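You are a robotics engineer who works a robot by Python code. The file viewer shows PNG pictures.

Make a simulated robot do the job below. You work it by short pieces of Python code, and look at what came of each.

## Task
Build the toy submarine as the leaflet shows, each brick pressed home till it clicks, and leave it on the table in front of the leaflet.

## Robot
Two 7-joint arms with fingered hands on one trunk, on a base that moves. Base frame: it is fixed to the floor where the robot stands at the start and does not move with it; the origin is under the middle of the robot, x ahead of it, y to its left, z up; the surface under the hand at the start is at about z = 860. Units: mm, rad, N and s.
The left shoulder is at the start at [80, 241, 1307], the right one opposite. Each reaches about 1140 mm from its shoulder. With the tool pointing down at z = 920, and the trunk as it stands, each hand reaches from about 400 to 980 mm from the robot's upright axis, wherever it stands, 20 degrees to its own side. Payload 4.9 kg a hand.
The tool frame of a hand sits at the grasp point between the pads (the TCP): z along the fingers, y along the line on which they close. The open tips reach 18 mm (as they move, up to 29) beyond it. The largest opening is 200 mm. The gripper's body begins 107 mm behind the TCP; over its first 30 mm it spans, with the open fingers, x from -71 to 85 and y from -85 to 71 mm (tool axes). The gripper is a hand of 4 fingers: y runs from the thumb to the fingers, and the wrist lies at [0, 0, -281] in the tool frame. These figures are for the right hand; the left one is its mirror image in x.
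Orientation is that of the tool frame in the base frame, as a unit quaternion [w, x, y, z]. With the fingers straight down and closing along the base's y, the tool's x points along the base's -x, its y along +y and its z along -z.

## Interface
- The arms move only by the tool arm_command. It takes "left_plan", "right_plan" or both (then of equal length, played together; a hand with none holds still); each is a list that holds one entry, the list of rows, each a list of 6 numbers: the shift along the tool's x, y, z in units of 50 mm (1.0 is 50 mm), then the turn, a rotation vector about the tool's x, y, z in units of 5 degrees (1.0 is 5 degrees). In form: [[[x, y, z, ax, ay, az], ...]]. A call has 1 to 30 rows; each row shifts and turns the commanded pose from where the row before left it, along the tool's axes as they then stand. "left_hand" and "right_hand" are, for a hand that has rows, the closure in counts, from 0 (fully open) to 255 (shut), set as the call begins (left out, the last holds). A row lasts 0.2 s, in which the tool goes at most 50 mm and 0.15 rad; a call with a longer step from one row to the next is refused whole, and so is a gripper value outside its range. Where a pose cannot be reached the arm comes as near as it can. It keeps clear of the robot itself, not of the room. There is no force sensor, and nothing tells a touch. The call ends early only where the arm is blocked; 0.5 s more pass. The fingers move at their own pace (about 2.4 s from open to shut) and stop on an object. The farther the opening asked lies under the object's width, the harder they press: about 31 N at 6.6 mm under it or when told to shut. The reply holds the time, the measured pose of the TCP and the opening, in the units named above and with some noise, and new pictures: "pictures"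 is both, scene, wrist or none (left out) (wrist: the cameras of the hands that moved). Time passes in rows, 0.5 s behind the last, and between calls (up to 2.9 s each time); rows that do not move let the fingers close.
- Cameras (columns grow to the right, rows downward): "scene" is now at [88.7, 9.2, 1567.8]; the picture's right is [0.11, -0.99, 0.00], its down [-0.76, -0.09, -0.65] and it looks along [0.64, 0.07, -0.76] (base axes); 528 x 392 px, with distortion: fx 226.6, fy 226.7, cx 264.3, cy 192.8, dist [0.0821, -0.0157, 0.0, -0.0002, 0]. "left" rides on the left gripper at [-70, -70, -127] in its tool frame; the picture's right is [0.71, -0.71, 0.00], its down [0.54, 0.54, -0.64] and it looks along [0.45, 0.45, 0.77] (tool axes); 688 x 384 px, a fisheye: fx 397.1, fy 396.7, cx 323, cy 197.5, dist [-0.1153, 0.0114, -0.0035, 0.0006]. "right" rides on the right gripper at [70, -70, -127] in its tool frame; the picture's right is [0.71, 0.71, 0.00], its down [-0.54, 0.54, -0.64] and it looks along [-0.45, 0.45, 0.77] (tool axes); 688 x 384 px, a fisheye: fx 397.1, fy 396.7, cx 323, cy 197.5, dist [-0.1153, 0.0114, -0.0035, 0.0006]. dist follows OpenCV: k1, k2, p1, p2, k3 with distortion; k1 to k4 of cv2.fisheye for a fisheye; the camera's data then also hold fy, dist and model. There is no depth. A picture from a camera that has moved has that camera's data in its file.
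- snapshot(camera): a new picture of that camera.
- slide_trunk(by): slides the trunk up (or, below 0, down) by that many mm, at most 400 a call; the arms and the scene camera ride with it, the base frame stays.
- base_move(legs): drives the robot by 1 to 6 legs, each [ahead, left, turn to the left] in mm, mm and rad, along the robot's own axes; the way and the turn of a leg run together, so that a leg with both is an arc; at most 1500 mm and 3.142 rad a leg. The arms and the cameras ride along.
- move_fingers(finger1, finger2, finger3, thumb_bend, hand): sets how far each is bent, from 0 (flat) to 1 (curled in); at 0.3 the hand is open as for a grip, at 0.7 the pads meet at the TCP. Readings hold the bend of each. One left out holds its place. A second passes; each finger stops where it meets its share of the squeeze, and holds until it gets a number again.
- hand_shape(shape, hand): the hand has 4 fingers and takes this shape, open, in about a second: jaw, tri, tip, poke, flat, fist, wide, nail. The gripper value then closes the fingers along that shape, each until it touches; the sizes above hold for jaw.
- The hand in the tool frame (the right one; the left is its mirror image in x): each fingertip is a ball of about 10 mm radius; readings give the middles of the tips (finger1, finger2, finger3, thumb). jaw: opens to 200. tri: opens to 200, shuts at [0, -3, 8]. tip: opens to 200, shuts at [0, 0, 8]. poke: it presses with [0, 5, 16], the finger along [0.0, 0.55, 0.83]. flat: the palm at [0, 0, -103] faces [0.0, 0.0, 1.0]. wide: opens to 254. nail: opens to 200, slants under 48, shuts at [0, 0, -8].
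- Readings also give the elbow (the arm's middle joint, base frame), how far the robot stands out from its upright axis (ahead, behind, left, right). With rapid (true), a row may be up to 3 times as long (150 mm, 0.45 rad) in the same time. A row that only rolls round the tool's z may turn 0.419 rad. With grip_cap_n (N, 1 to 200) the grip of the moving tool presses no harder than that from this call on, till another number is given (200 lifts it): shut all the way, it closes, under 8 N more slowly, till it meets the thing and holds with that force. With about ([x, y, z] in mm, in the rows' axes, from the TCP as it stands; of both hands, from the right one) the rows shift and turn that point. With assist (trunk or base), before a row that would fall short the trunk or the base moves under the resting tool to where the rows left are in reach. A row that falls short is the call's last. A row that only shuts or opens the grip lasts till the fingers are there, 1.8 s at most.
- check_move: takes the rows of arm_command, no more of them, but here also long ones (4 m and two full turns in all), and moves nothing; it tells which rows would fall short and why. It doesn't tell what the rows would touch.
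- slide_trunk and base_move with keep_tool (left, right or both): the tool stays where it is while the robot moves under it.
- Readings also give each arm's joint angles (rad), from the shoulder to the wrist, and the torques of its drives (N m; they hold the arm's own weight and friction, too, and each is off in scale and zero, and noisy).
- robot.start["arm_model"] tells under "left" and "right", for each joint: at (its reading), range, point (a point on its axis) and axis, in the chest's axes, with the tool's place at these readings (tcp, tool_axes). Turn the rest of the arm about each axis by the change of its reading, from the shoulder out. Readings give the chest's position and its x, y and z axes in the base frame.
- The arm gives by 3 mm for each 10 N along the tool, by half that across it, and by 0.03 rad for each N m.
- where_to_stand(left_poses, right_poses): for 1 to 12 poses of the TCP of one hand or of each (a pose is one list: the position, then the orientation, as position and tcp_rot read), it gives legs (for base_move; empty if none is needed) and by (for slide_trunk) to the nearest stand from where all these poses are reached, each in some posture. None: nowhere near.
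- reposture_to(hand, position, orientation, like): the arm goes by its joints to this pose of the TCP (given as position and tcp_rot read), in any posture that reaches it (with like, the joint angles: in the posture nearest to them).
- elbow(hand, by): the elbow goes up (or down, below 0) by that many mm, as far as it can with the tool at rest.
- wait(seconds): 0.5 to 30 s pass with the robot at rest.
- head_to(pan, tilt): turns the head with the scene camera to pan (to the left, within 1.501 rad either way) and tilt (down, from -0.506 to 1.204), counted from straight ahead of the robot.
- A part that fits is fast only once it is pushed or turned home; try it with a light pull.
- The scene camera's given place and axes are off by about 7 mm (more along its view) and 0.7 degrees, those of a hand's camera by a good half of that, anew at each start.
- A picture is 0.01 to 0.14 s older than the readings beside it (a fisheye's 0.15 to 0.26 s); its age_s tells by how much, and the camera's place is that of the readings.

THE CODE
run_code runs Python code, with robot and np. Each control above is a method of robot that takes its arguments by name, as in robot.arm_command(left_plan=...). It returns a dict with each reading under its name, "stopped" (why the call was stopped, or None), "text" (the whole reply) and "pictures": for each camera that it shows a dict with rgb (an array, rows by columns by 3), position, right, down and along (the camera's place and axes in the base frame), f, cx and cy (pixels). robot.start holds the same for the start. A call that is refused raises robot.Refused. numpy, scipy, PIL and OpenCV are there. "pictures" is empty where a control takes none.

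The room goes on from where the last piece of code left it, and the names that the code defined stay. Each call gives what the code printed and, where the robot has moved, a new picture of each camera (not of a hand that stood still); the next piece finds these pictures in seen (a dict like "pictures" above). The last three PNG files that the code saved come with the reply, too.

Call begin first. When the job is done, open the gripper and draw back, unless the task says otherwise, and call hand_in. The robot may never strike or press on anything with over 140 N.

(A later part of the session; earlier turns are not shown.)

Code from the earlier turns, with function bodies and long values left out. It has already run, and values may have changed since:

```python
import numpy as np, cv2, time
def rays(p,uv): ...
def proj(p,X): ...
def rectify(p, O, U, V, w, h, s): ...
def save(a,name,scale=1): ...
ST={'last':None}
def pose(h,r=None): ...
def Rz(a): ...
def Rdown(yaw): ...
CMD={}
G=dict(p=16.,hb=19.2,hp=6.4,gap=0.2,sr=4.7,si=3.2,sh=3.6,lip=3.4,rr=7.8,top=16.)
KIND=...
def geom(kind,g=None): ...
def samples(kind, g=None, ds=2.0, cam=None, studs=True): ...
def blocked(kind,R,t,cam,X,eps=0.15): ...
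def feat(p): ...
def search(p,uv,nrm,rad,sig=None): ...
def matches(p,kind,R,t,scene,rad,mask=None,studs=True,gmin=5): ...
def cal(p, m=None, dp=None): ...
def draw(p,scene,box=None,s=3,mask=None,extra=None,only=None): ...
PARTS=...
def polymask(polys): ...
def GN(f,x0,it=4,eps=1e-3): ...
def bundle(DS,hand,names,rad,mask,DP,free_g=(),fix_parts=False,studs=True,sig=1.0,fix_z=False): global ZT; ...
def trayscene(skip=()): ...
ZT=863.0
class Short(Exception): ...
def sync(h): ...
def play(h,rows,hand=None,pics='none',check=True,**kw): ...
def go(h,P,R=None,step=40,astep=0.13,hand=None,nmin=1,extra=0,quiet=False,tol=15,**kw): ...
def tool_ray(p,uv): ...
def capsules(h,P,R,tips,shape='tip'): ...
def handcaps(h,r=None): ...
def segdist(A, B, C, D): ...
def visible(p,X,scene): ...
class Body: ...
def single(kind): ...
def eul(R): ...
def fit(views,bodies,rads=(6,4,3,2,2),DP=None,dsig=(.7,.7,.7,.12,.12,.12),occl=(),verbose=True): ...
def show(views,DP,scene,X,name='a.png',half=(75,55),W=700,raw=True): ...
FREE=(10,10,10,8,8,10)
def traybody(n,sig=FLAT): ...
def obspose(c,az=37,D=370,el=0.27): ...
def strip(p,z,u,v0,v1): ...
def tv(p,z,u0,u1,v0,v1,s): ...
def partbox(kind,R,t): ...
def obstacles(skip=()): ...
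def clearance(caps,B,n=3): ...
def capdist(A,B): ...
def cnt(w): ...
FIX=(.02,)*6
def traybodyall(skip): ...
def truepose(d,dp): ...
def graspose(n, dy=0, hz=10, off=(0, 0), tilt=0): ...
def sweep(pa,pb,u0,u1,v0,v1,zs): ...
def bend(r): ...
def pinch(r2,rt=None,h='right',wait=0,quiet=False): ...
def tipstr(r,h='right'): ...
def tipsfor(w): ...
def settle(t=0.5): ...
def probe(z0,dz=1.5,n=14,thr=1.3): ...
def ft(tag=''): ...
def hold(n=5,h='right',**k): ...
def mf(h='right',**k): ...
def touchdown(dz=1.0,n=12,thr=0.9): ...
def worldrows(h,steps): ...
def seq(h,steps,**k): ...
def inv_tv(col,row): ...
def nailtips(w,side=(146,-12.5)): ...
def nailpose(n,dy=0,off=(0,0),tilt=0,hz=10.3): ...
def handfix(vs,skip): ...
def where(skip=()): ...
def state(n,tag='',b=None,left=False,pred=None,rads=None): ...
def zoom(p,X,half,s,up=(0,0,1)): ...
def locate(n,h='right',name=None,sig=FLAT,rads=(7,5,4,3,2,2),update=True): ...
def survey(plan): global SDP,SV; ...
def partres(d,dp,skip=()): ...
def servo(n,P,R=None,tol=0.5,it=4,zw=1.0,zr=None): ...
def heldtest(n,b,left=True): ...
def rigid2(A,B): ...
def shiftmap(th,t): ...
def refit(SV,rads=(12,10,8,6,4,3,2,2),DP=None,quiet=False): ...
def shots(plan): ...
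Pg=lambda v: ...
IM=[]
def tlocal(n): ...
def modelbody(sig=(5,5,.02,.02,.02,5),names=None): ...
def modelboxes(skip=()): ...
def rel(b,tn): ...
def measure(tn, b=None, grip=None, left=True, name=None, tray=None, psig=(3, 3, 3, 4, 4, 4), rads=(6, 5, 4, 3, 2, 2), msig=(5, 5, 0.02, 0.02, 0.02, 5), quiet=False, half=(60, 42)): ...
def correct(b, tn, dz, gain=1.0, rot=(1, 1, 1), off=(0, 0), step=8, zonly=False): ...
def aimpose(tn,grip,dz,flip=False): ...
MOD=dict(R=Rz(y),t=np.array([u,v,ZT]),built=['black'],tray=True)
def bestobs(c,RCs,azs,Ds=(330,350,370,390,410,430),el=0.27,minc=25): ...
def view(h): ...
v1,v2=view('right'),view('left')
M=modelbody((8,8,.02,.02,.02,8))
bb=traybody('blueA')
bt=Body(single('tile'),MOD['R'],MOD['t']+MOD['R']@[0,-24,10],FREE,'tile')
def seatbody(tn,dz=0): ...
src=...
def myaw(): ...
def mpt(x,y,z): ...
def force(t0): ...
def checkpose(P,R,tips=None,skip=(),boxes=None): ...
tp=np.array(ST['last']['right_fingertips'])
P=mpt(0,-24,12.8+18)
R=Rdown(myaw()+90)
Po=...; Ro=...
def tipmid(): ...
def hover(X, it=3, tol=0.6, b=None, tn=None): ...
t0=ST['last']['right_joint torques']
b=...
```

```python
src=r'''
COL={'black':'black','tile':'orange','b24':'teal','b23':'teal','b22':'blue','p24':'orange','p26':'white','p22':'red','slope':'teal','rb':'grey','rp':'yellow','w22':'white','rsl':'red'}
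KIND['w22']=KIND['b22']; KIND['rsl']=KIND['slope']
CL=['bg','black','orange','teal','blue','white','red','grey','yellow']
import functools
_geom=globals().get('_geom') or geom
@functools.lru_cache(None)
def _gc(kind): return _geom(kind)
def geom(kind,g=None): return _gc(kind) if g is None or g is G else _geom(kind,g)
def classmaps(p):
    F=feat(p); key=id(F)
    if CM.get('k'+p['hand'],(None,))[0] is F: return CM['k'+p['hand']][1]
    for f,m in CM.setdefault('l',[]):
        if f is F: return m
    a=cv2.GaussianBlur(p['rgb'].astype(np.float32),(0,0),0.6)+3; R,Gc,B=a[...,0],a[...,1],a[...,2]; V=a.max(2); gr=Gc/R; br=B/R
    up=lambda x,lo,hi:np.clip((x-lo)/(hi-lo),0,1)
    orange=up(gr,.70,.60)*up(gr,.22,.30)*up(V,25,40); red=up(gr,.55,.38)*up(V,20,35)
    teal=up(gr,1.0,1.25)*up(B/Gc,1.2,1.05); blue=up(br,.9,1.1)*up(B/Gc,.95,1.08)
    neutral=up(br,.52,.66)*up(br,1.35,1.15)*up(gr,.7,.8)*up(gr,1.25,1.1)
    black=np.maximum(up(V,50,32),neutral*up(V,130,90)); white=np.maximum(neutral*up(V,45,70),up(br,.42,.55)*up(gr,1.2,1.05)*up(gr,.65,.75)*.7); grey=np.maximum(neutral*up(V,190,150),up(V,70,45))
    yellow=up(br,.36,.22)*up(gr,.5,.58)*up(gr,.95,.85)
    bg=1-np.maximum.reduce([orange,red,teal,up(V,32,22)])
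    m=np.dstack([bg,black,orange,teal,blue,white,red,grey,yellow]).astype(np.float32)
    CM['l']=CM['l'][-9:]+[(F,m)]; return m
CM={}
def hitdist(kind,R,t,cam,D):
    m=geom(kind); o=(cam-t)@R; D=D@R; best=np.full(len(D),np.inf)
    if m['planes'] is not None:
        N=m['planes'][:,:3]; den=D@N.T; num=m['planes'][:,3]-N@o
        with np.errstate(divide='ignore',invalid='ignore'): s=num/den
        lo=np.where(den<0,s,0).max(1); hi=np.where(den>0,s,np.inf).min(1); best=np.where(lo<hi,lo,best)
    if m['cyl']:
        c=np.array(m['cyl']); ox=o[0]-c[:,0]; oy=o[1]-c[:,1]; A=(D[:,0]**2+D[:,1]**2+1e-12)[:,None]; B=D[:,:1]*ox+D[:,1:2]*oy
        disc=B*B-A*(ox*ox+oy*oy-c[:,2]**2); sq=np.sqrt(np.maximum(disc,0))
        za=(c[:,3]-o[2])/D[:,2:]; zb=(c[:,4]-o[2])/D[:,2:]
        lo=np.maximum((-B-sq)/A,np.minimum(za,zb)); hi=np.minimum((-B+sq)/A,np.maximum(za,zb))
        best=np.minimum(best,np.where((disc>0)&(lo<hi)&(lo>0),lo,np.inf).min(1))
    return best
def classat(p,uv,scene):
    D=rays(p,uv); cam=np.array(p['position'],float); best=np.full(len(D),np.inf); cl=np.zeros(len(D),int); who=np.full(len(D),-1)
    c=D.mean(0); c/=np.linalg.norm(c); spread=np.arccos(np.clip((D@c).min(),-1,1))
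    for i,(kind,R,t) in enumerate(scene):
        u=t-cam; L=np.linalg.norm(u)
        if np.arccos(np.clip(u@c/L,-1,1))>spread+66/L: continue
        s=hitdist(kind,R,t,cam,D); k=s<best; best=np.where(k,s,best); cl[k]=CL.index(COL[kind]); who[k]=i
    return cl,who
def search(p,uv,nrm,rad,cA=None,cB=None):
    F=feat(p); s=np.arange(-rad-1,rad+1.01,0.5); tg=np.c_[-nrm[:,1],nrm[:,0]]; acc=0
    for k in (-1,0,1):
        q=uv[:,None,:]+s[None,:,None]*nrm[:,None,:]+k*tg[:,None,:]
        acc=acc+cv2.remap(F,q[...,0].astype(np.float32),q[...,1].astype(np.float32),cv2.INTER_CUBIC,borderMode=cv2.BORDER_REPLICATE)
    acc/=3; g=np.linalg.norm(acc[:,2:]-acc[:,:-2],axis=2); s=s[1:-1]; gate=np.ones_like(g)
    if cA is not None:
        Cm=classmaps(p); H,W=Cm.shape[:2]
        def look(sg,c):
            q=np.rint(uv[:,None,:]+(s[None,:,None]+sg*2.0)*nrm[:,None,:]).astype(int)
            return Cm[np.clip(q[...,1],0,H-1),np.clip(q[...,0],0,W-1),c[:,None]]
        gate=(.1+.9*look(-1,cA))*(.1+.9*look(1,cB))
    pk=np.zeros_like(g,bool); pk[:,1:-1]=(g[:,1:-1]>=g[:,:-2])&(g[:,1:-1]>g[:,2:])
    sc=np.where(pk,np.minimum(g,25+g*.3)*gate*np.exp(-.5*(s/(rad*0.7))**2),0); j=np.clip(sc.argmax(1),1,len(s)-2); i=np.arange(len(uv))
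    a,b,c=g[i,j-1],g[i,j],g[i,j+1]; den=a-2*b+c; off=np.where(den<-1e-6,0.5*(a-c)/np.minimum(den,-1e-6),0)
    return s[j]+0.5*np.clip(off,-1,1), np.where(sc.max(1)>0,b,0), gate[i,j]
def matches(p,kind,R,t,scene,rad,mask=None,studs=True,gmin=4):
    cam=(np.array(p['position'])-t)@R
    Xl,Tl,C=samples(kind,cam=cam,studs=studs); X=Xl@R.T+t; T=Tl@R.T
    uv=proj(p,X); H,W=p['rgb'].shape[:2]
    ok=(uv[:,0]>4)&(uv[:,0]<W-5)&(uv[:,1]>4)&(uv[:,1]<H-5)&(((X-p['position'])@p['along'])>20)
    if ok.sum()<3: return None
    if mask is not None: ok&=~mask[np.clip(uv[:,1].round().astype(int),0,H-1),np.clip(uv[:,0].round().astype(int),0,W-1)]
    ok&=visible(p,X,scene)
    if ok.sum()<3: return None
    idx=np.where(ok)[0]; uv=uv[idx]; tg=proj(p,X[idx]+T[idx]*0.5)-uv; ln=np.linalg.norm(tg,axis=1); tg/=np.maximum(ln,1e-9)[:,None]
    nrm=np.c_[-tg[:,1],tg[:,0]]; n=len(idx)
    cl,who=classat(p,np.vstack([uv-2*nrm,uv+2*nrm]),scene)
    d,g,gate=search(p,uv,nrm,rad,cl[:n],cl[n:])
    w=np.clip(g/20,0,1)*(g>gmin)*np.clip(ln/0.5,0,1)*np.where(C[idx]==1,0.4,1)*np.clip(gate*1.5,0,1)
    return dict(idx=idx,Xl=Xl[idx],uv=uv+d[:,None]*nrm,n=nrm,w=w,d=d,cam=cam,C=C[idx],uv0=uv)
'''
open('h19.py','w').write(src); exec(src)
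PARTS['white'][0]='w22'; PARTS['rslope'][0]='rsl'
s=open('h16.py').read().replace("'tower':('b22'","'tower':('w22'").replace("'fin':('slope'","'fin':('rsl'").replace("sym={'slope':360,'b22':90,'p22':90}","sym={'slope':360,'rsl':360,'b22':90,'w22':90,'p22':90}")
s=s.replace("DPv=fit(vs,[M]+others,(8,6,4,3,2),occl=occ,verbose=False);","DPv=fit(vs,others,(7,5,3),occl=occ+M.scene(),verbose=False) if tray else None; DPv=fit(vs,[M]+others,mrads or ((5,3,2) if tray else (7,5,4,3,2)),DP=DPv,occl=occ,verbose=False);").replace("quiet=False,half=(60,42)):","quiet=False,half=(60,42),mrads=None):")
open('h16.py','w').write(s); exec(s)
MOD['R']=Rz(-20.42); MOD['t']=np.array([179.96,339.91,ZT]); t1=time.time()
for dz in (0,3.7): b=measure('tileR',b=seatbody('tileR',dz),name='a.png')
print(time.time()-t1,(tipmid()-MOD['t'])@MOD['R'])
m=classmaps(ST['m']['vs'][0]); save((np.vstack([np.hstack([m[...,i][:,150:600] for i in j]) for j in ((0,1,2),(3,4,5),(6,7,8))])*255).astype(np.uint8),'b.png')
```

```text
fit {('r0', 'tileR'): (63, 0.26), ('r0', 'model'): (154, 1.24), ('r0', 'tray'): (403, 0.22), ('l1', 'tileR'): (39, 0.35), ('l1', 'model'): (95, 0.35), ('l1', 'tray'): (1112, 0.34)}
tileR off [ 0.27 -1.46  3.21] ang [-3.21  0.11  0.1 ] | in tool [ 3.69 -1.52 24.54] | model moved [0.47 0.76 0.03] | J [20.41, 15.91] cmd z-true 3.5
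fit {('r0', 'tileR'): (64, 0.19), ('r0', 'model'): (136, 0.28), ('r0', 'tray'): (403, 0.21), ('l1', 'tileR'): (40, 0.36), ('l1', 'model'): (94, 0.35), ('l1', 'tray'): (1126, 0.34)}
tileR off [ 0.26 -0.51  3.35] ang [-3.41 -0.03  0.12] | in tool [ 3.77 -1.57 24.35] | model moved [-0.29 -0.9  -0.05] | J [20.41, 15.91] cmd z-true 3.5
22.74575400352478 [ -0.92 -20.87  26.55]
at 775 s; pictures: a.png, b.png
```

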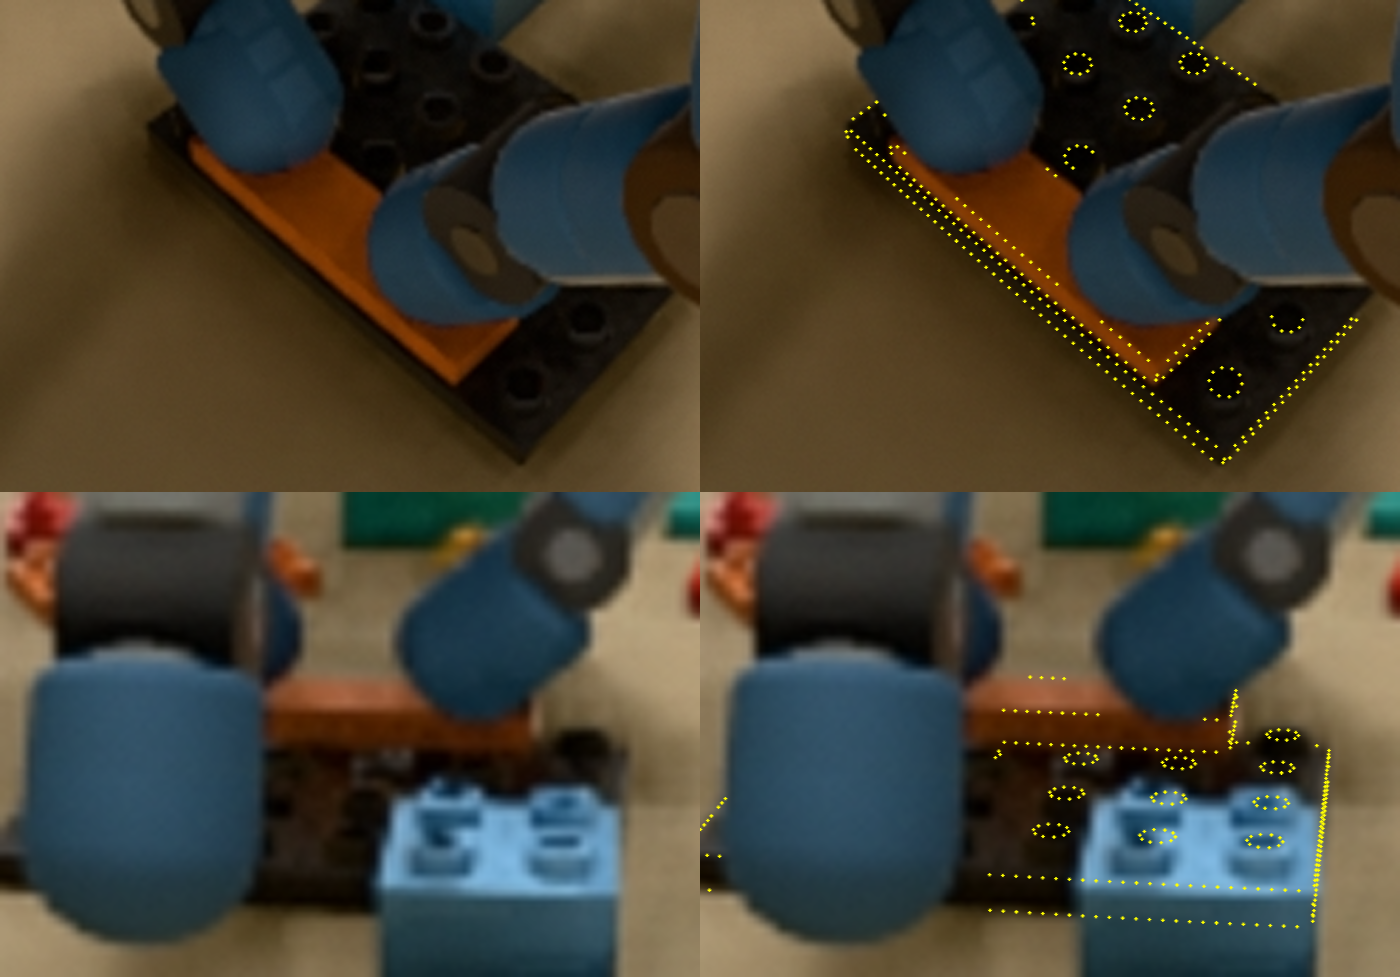

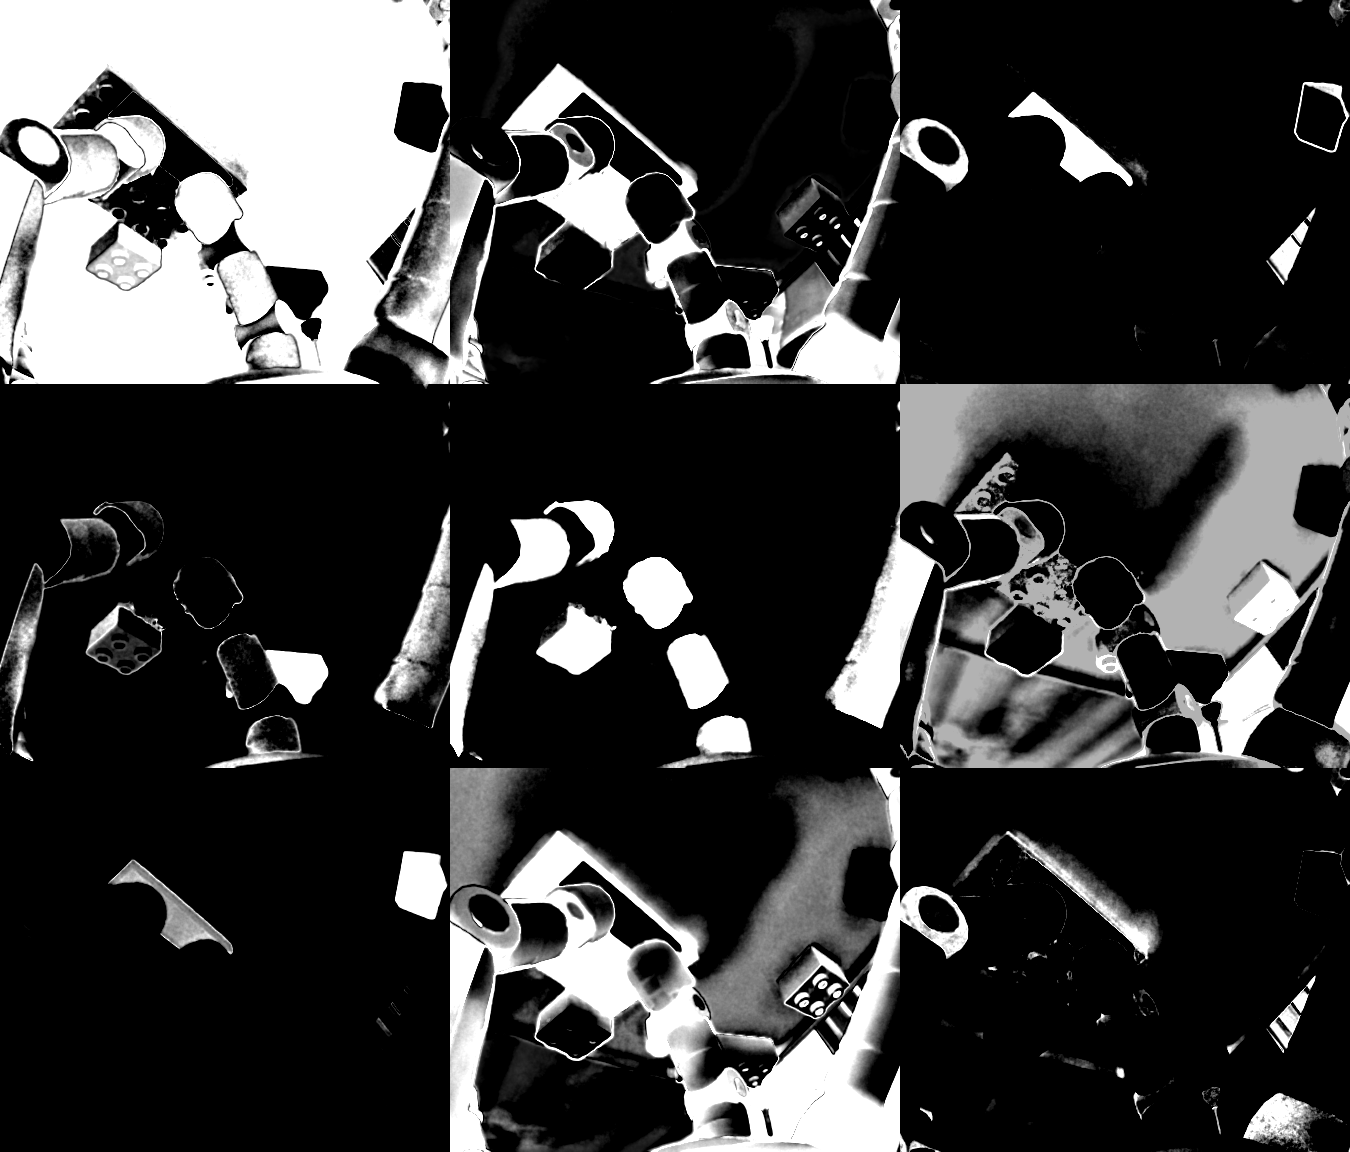

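```python
src=r'''
def traybodyall(skip,near=None,n=9):
    near=pose('right')[0] if near is None else near
    L=sorted([k for k in PARTS if k not in skip],key=lambda k:np.hypot(PARTS[k][1]-near[0],PARTS[k][2]-near[1]))[:n]
    return Body([(PARTS[k][0],Rz(PARTS[k][3]),np.array([PARTS[k][1]-190,PARTS[k][2]-210,0])) for k in L],np.eye(3),[190,210,ZT],FIX,'tray')
def tipmid():
    m=ST['m']; t=np.array(ST['last']['right_fingertips']); return m['P']+m['R']@(t[1]+t[3])/2
def hover(X,it=3,tol=0.6,b=None,tn=None,left=True):
    for i in range(it):
        e=mpt(*X)-tipmid()
        if np.abs(e).max()<tol: break
        go('right',CMD['right'][0]+e*(1 if np.linalg.norm(e)>2 else .7),step=8,quiet=True); settle(); b=measure(tn,b=b,quiet=True,psig=(.5,.5,1,2,2,1),left=left,rads=(3,2,2))
    print('tips at',(tipmid()-MOD['t'])@MOD['R']); return b
'''
open('h20.py','w').write(src); exec(src); t1=time.time()
r=seq('right',[[0,0,3]]); settle(); b=measure('tileR',b=b,quiet=True,rads=(3,2,2))
b=hover((0,-24,29),b=b,tn='tileR',it=4)
t0=ST['last']['right_joint torques']
for i in range(7):
    r=seq('right',[[0,0,-2.2]]); settle(); b=measure('tileR',b=b,quiet=True,name='a.png',psig=(1,1,3,3,3,2),rads=(5,4,3,2,2)); F=force(t0)
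    print('   F %.1f'%F,'tips',(tipmid()-MOD['t'])@MOD['R'],r['right_fingertips'][1],r['right_fingertips'][3])
    if F>24 or rel(b,'tileR')[0][2]<0.5: break
print(time.time()-t1)
```

```text
tileR off [ 0.3  -0.58  3.37] ang [-4.73  0.18  0.08] | in tool [ 3.8  -1.21 25.84] | model moved [0.01 0.08 0.07] | J [20.91, 17.16] cmd z-true 5.0
tileR off [ 0.36 -0.57  3.31] ang [-4.32  0.25  0.18] | in tool [ 0.74 -0.56 27.55] | model moved [-0.04  0.01  0.02] | J [21.03, 17.19] cmd z-true 4.3
tileR off [ 0.37 -0.52  3.31] ang [-3.97  0.33  0.21] | in tool [ 0.62 -0.59 27.55] | model moved [-0.02  0.   -0.01] | J [20.81, 17.23] cmd z-true 3.8
tileR off [ 0.31 -0.49  3.29] ang [-3.8   0.18  0.12] | in tool [ 0.33 -1.01 27.  ] | model moved [-0.05  0.06  0.  ] | J [20.7, 17.29] cmd z-true 3.9
tips at [ -0.31 -24.26  29.14]
tileR off [ 0.23 -0.47  3.27] ang [-3.49  0.23 -0.01] | in tool [ 0.27 -0.43 24.93] | model moved [0.1  0.02 0.06] | J [20.86, 16.92] cmd z-true 3.8
   F 1.2 tips [  0.16 -24.29  27.05] [0.5, 16.8, 7.5] [-0.2, -17.4, 7.6]
tileR off [ 0.28 -0.55  3.1 ] ang [-2.95  0.39  0.08] | in tool [ 0.07 -0.65 24.31] | model moved [-0.04 -0.02 -0.05] | J [19.85, 15.63] cmd z-true 2.4
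   F 5.5 tips [ -0.01 -24.61  26.27] [0.5, 16.8, 7.5] [-0.2, -17.4, 7.6]
tileR off [ 0.28 -0.78  1.55] ang [-2.89  0.59  0.06] | in tool [ 0.98 -0.67 23.84] | model moved [ 0.09  0.22 -0.03] | J [19.55, 14.83] cmd z-true 2.2
   F 8.2 tips [  0.   -23.93  24.24] [0.5, 16.8, 7.5] [-0.2, -17.4, 7.6]
tileR off [ 0.18 -0.48  0.21] ang [-2.85  0.7   0.44] | in tool [ 0.99 -0.64 24.04] | model moved [-0.08 -0.24  0.06] | J [18.76, 13.2] cmd z-true 1.2
   F 13.6 tips [ -0.41 -22.75  22.7 ] [0.5, 16.8, 7.5] [-0.2, -15.8, 7.9]
75.94202065467834
at 783 s; pictures: scene, right, a.png
```

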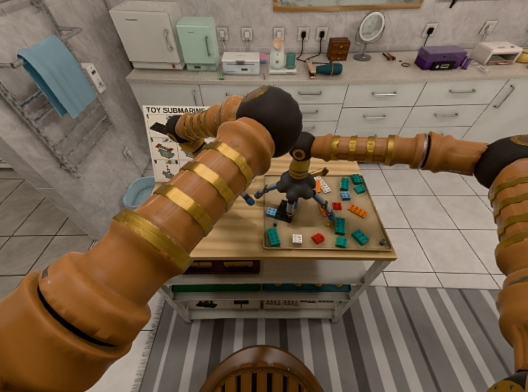

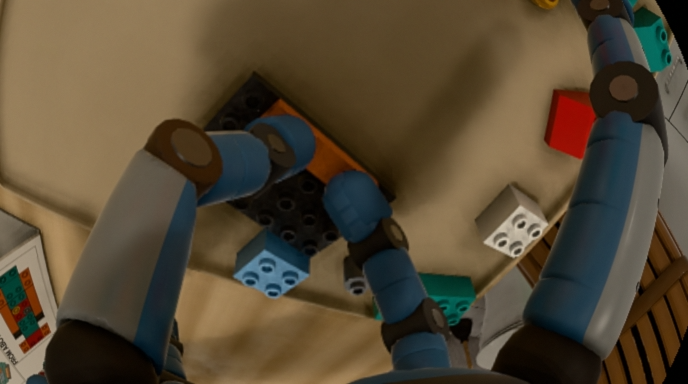

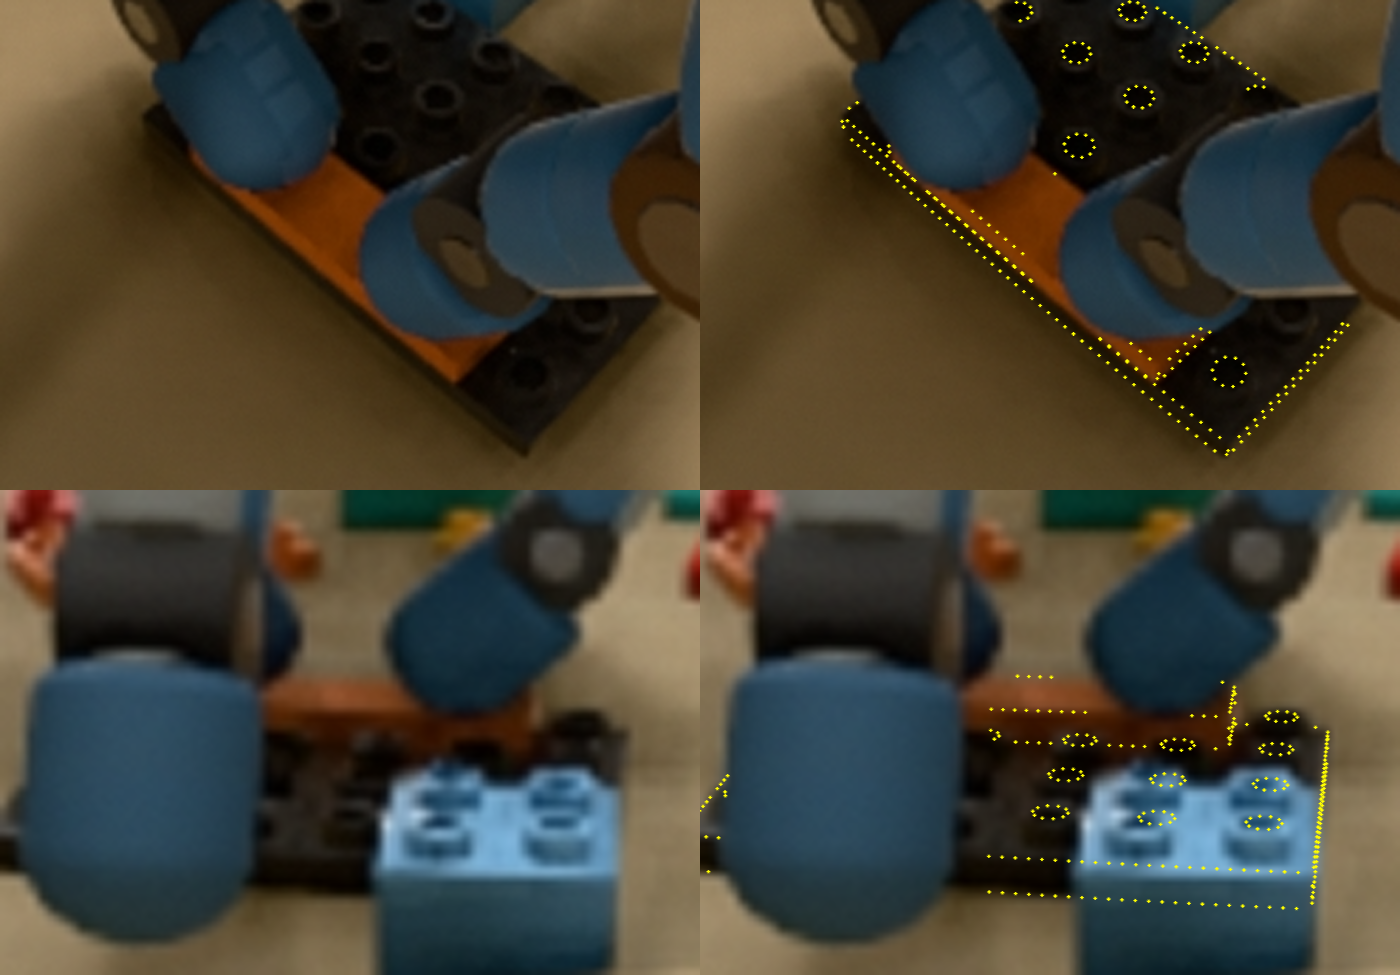

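```python
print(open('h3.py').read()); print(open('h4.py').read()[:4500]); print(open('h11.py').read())
print(G); print(KIND)
for n,v in PARTS.items(): print(n,v[0],np.array(v[1:]))
print(MOD)
print(ST['last']['text'])
```

```text
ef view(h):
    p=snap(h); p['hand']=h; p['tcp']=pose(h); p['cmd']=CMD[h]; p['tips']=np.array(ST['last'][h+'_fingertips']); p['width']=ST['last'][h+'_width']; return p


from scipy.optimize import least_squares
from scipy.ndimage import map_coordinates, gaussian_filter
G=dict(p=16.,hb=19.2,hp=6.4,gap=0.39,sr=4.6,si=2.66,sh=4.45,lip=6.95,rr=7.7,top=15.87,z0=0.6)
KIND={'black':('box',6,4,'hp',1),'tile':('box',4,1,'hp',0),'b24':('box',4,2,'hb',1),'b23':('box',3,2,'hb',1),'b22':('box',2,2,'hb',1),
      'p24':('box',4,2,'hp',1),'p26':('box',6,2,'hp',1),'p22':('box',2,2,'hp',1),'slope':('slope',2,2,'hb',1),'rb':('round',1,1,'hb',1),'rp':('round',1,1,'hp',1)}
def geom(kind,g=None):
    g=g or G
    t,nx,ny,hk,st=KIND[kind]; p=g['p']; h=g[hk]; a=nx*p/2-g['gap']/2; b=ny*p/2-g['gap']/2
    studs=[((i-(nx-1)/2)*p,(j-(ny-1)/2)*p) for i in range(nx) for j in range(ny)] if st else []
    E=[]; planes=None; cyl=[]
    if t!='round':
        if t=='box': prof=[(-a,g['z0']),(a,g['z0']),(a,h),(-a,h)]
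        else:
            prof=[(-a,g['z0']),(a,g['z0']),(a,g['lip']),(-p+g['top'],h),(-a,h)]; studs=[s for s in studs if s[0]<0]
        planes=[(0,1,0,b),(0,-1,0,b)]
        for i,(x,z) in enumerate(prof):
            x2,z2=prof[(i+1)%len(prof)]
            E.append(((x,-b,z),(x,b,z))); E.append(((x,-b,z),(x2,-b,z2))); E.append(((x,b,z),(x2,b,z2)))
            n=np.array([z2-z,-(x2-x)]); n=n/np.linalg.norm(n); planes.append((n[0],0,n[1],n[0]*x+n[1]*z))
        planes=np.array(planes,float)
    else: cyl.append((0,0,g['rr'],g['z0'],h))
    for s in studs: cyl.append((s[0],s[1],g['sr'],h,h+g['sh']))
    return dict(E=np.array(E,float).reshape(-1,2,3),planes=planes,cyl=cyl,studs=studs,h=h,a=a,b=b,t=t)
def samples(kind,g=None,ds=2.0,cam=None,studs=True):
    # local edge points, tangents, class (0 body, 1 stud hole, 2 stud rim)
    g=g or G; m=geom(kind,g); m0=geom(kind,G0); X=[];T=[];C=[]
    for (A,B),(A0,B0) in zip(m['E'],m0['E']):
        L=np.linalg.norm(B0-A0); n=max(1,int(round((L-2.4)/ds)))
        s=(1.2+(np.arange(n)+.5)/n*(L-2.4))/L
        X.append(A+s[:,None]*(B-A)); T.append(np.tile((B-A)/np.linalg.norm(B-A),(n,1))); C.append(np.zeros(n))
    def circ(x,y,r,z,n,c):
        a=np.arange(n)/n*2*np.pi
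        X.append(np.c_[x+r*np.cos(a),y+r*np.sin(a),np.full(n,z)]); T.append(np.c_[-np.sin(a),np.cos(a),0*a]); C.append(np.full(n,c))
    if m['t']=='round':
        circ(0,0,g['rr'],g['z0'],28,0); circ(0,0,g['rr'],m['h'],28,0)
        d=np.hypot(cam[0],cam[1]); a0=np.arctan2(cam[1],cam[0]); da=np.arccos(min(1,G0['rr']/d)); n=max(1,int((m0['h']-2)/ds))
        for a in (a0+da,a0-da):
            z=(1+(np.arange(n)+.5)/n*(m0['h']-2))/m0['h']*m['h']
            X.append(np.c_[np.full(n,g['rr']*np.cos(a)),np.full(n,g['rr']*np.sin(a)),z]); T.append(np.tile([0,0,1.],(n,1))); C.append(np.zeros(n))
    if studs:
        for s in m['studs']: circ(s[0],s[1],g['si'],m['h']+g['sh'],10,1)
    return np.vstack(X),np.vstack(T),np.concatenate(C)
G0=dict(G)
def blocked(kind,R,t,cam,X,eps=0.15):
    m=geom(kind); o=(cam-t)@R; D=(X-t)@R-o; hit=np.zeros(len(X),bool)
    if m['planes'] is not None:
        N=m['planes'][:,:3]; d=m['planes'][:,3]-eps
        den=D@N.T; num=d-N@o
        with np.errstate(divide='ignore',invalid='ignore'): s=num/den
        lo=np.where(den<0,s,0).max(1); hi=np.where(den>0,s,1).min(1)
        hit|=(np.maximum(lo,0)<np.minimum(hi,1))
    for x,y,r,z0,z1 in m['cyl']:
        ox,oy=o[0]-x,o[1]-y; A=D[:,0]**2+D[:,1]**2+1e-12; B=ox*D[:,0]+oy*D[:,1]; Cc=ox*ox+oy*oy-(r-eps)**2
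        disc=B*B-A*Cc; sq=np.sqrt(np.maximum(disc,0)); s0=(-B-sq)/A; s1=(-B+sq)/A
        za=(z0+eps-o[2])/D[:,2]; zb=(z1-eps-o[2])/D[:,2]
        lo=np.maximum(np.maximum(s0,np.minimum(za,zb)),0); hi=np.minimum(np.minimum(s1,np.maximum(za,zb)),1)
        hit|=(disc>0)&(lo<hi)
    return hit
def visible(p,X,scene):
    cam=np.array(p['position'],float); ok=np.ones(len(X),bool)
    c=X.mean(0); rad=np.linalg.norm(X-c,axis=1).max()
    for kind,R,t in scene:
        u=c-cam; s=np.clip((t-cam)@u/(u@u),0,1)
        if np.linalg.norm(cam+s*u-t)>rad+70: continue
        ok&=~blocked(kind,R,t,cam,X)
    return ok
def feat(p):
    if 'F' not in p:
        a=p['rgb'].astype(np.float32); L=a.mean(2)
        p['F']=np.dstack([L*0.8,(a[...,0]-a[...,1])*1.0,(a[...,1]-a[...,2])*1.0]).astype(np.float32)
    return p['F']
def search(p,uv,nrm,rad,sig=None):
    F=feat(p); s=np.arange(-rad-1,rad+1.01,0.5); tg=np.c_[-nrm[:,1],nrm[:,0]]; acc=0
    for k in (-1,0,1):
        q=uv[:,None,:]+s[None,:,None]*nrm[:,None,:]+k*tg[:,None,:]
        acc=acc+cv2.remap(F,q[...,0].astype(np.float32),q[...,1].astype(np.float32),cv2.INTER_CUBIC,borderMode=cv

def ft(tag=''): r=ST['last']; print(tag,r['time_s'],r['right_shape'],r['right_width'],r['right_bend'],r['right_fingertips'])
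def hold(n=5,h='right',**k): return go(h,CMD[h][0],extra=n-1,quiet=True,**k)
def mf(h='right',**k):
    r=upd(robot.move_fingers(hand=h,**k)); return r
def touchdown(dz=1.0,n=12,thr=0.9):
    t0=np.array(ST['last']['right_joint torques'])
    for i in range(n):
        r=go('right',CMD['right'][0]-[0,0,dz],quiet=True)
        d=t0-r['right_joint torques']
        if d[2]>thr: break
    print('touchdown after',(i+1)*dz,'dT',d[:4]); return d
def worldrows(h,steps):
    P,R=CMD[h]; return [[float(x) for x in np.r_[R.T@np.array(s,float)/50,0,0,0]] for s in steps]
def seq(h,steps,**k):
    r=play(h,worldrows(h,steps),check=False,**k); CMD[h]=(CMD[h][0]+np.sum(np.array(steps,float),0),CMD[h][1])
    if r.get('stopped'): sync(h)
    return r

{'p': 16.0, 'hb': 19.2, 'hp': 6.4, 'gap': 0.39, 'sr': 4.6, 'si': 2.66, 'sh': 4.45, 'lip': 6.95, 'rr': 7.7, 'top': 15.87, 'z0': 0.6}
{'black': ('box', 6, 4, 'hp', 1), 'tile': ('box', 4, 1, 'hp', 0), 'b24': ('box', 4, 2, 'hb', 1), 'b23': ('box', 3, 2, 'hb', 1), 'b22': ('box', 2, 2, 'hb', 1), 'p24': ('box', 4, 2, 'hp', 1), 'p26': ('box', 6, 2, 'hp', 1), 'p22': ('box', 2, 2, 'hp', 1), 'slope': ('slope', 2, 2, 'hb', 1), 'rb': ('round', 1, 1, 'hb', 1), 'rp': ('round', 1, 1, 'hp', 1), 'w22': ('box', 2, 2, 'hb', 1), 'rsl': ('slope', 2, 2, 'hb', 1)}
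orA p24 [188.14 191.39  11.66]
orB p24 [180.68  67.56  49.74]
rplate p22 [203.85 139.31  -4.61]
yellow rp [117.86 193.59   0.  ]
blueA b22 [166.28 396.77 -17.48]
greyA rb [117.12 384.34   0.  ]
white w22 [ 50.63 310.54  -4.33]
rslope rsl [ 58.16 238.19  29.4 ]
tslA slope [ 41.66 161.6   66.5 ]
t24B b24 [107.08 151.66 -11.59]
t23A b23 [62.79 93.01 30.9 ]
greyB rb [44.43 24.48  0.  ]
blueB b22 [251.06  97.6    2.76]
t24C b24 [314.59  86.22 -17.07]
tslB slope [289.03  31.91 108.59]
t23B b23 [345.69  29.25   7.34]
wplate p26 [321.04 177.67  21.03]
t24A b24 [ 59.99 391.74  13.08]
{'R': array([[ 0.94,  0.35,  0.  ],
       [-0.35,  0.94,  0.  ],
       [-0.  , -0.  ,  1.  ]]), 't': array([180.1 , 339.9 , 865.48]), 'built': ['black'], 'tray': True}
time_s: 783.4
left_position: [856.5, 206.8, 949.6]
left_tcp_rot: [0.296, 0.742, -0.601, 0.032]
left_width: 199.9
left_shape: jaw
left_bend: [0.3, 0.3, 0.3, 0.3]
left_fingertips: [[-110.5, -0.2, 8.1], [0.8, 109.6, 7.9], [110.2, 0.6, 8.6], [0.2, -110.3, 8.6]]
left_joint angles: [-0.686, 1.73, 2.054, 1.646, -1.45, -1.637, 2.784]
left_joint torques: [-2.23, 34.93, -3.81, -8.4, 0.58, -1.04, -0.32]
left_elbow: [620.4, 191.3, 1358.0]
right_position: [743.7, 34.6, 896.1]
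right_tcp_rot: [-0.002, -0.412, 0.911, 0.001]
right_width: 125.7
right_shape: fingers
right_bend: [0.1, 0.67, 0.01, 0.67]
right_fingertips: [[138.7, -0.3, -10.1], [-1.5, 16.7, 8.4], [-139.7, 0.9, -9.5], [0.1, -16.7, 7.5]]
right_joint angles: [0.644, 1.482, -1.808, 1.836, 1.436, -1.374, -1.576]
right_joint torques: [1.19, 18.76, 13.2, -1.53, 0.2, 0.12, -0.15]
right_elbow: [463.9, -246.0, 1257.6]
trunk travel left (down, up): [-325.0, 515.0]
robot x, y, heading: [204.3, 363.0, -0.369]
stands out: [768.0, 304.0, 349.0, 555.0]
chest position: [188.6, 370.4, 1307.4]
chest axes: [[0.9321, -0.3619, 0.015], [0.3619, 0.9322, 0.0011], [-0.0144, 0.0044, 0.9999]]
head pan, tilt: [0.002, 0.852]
at 783 s; pictures: none, as the robot has not moved
```

```python
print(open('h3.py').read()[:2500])
b=ST['m']['b']; t0=np.array([1.19,22.0,17.3])
for i in range(2):
    go('right',CMD['right'][0]-[0,0,2],quiet=True); settle()
    b=measure('tileR',b=b,quiet=True,psig=(.5,.5,1,2,2,1),rads=(3,2,2),name='a.png'); print('F',force(t0))
```

```text
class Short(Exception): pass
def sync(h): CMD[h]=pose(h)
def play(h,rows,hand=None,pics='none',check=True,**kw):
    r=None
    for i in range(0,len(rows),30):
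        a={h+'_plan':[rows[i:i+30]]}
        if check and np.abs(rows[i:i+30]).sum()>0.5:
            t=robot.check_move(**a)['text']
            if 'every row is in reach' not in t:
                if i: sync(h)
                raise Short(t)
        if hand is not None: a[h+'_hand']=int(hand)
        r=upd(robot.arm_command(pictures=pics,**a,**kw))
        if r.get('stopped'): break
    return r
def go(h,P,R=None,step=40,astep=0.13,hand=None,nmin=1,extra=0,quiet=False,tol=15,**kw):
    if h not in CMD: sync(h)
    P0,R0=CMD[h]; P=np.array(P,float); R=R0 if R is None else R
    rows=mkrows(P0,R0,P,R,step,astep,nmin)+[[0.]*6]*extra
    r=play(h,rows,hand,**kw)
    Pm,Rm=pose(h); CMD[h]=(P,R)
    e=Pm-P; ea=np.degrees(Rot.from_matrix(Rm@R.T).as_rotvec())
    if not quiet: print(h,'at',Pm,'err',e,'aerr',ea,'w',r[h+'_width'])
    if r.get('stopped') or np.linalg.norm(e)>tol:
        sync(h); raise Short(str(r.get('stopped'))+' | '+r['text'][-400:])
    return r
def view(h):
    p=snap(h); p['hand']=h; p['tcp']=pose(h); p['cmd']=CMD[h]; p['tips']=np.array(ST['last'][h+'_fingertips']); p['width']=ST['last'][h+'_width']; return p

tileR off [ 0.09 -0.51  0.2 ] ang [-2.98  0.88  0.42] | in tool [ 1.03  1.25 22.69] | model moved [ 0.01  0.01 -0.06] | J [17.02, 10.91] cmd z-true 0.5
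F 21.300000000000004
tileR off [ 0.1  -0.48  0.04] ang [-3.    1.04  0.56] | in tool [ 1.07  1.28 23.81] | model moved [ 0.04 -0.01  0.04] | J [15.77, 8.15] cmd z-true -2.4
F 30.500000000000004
at 786 s; pictures: scene, a.png
```

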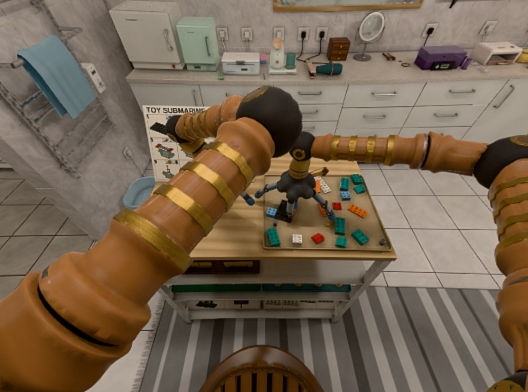

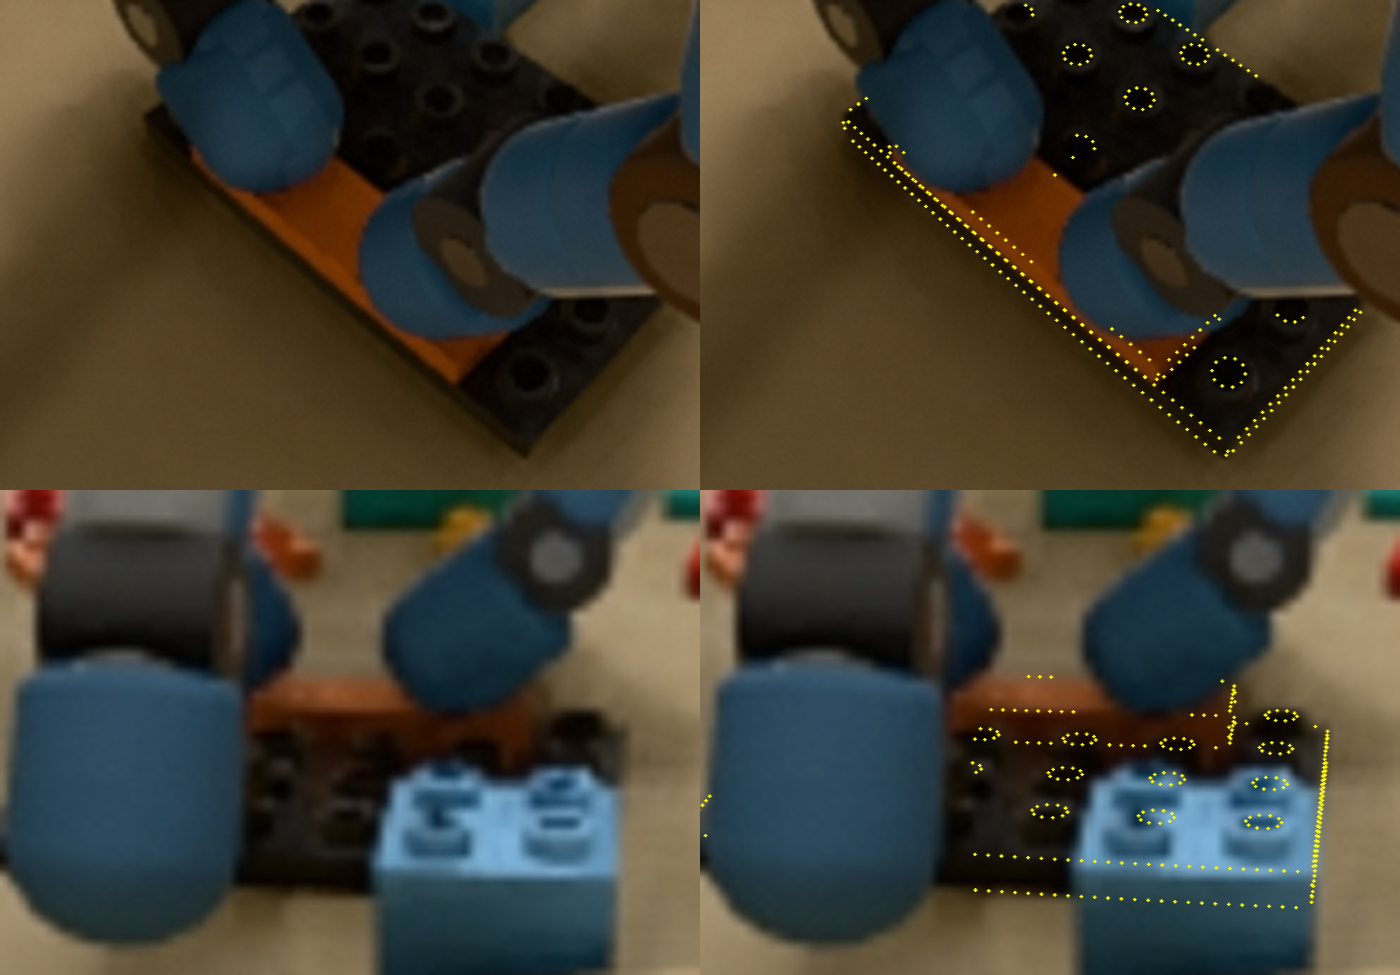

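```python
go('right',CMD['right'][0]+[0,0,14],step=5,quiet=True); go('right',CMD['right'][0]+[0,0,25],quiet=True); settle()
b=measure('tileR',b=b,quiet=False,psig=(.5,.5,1,2,2,1),rads=(4,3,2,2),name='a.png')
```

```text
fit {('r0', 'tileR'): (73, 0.27), ('r0', 'model'): (171, 0.2), ('r0', 'tray'): (407, 0.22), ('l1', 'tileR'): (66, 0.28), ('l1', 'model'): (168, 0.33), ('l1', 'tray'): (610, 0.3)}
tileR off [ 0.05 -0.26  0.26] ang [-1.59  0.66  0.34] | in tool [-0.04 -1.44 56.2 ] | model moved [-0.05 -0.04 -0.04] | J [20.26, 17.05] cmd z-true 3.9
at 788 s; pictures: scene, right, a.png
```

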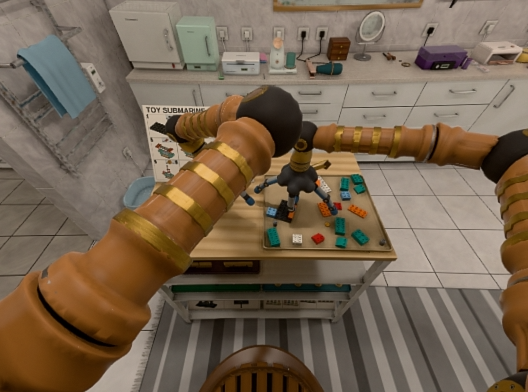

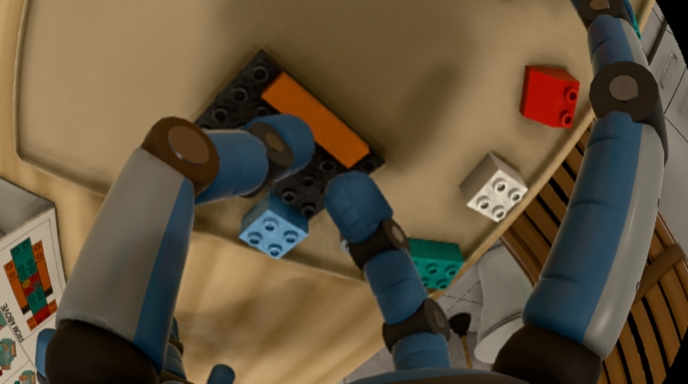

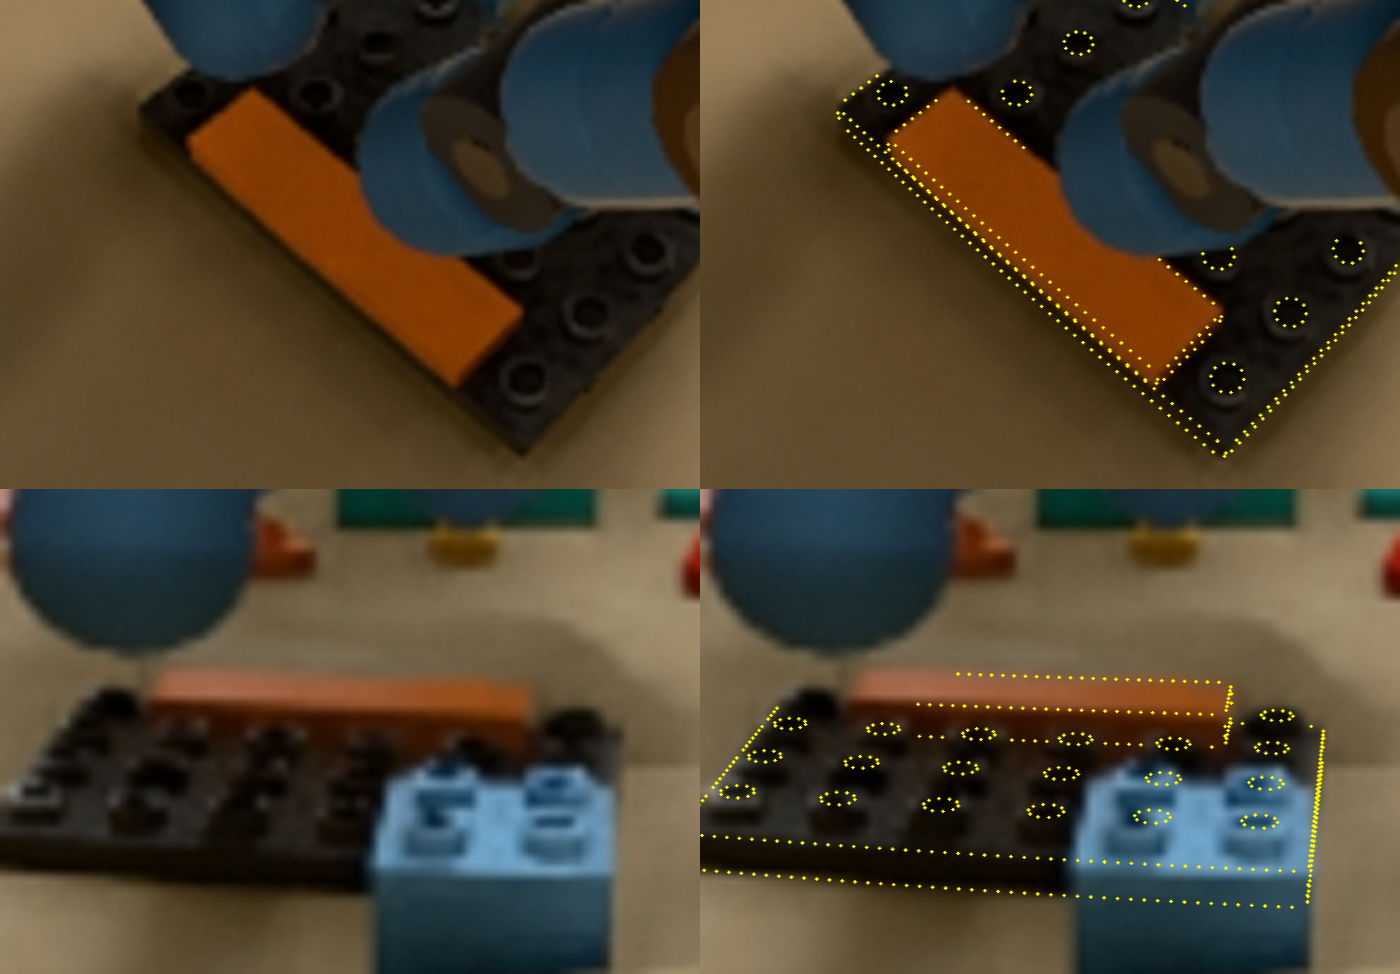

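```python
MOD['built'].append('tileR')
go('right',[200,300,960],quiet=True)
SV=shots([(290,200,935,70),(290,200,935,0)])
for i,d in enumerate(SV):
    dp=handfix([d],['wplate'])[0]; p=cal(d,dp=dp)
    IM=[zoom(p,[305,190,872],(70,45),6)] if i==0 else IM+[zoom(p,[305,190,872],(70,45),6)]
save(np.hstack(IM),'a.png')
p=cal(SV[1],dp=dp); save(rectify(p,[380,290,872],[0,-1,0],[-1,0,0],200,160,5),'b.png')
```

```text
at 794 s; pictures: scene, right, a.png, b.png
```

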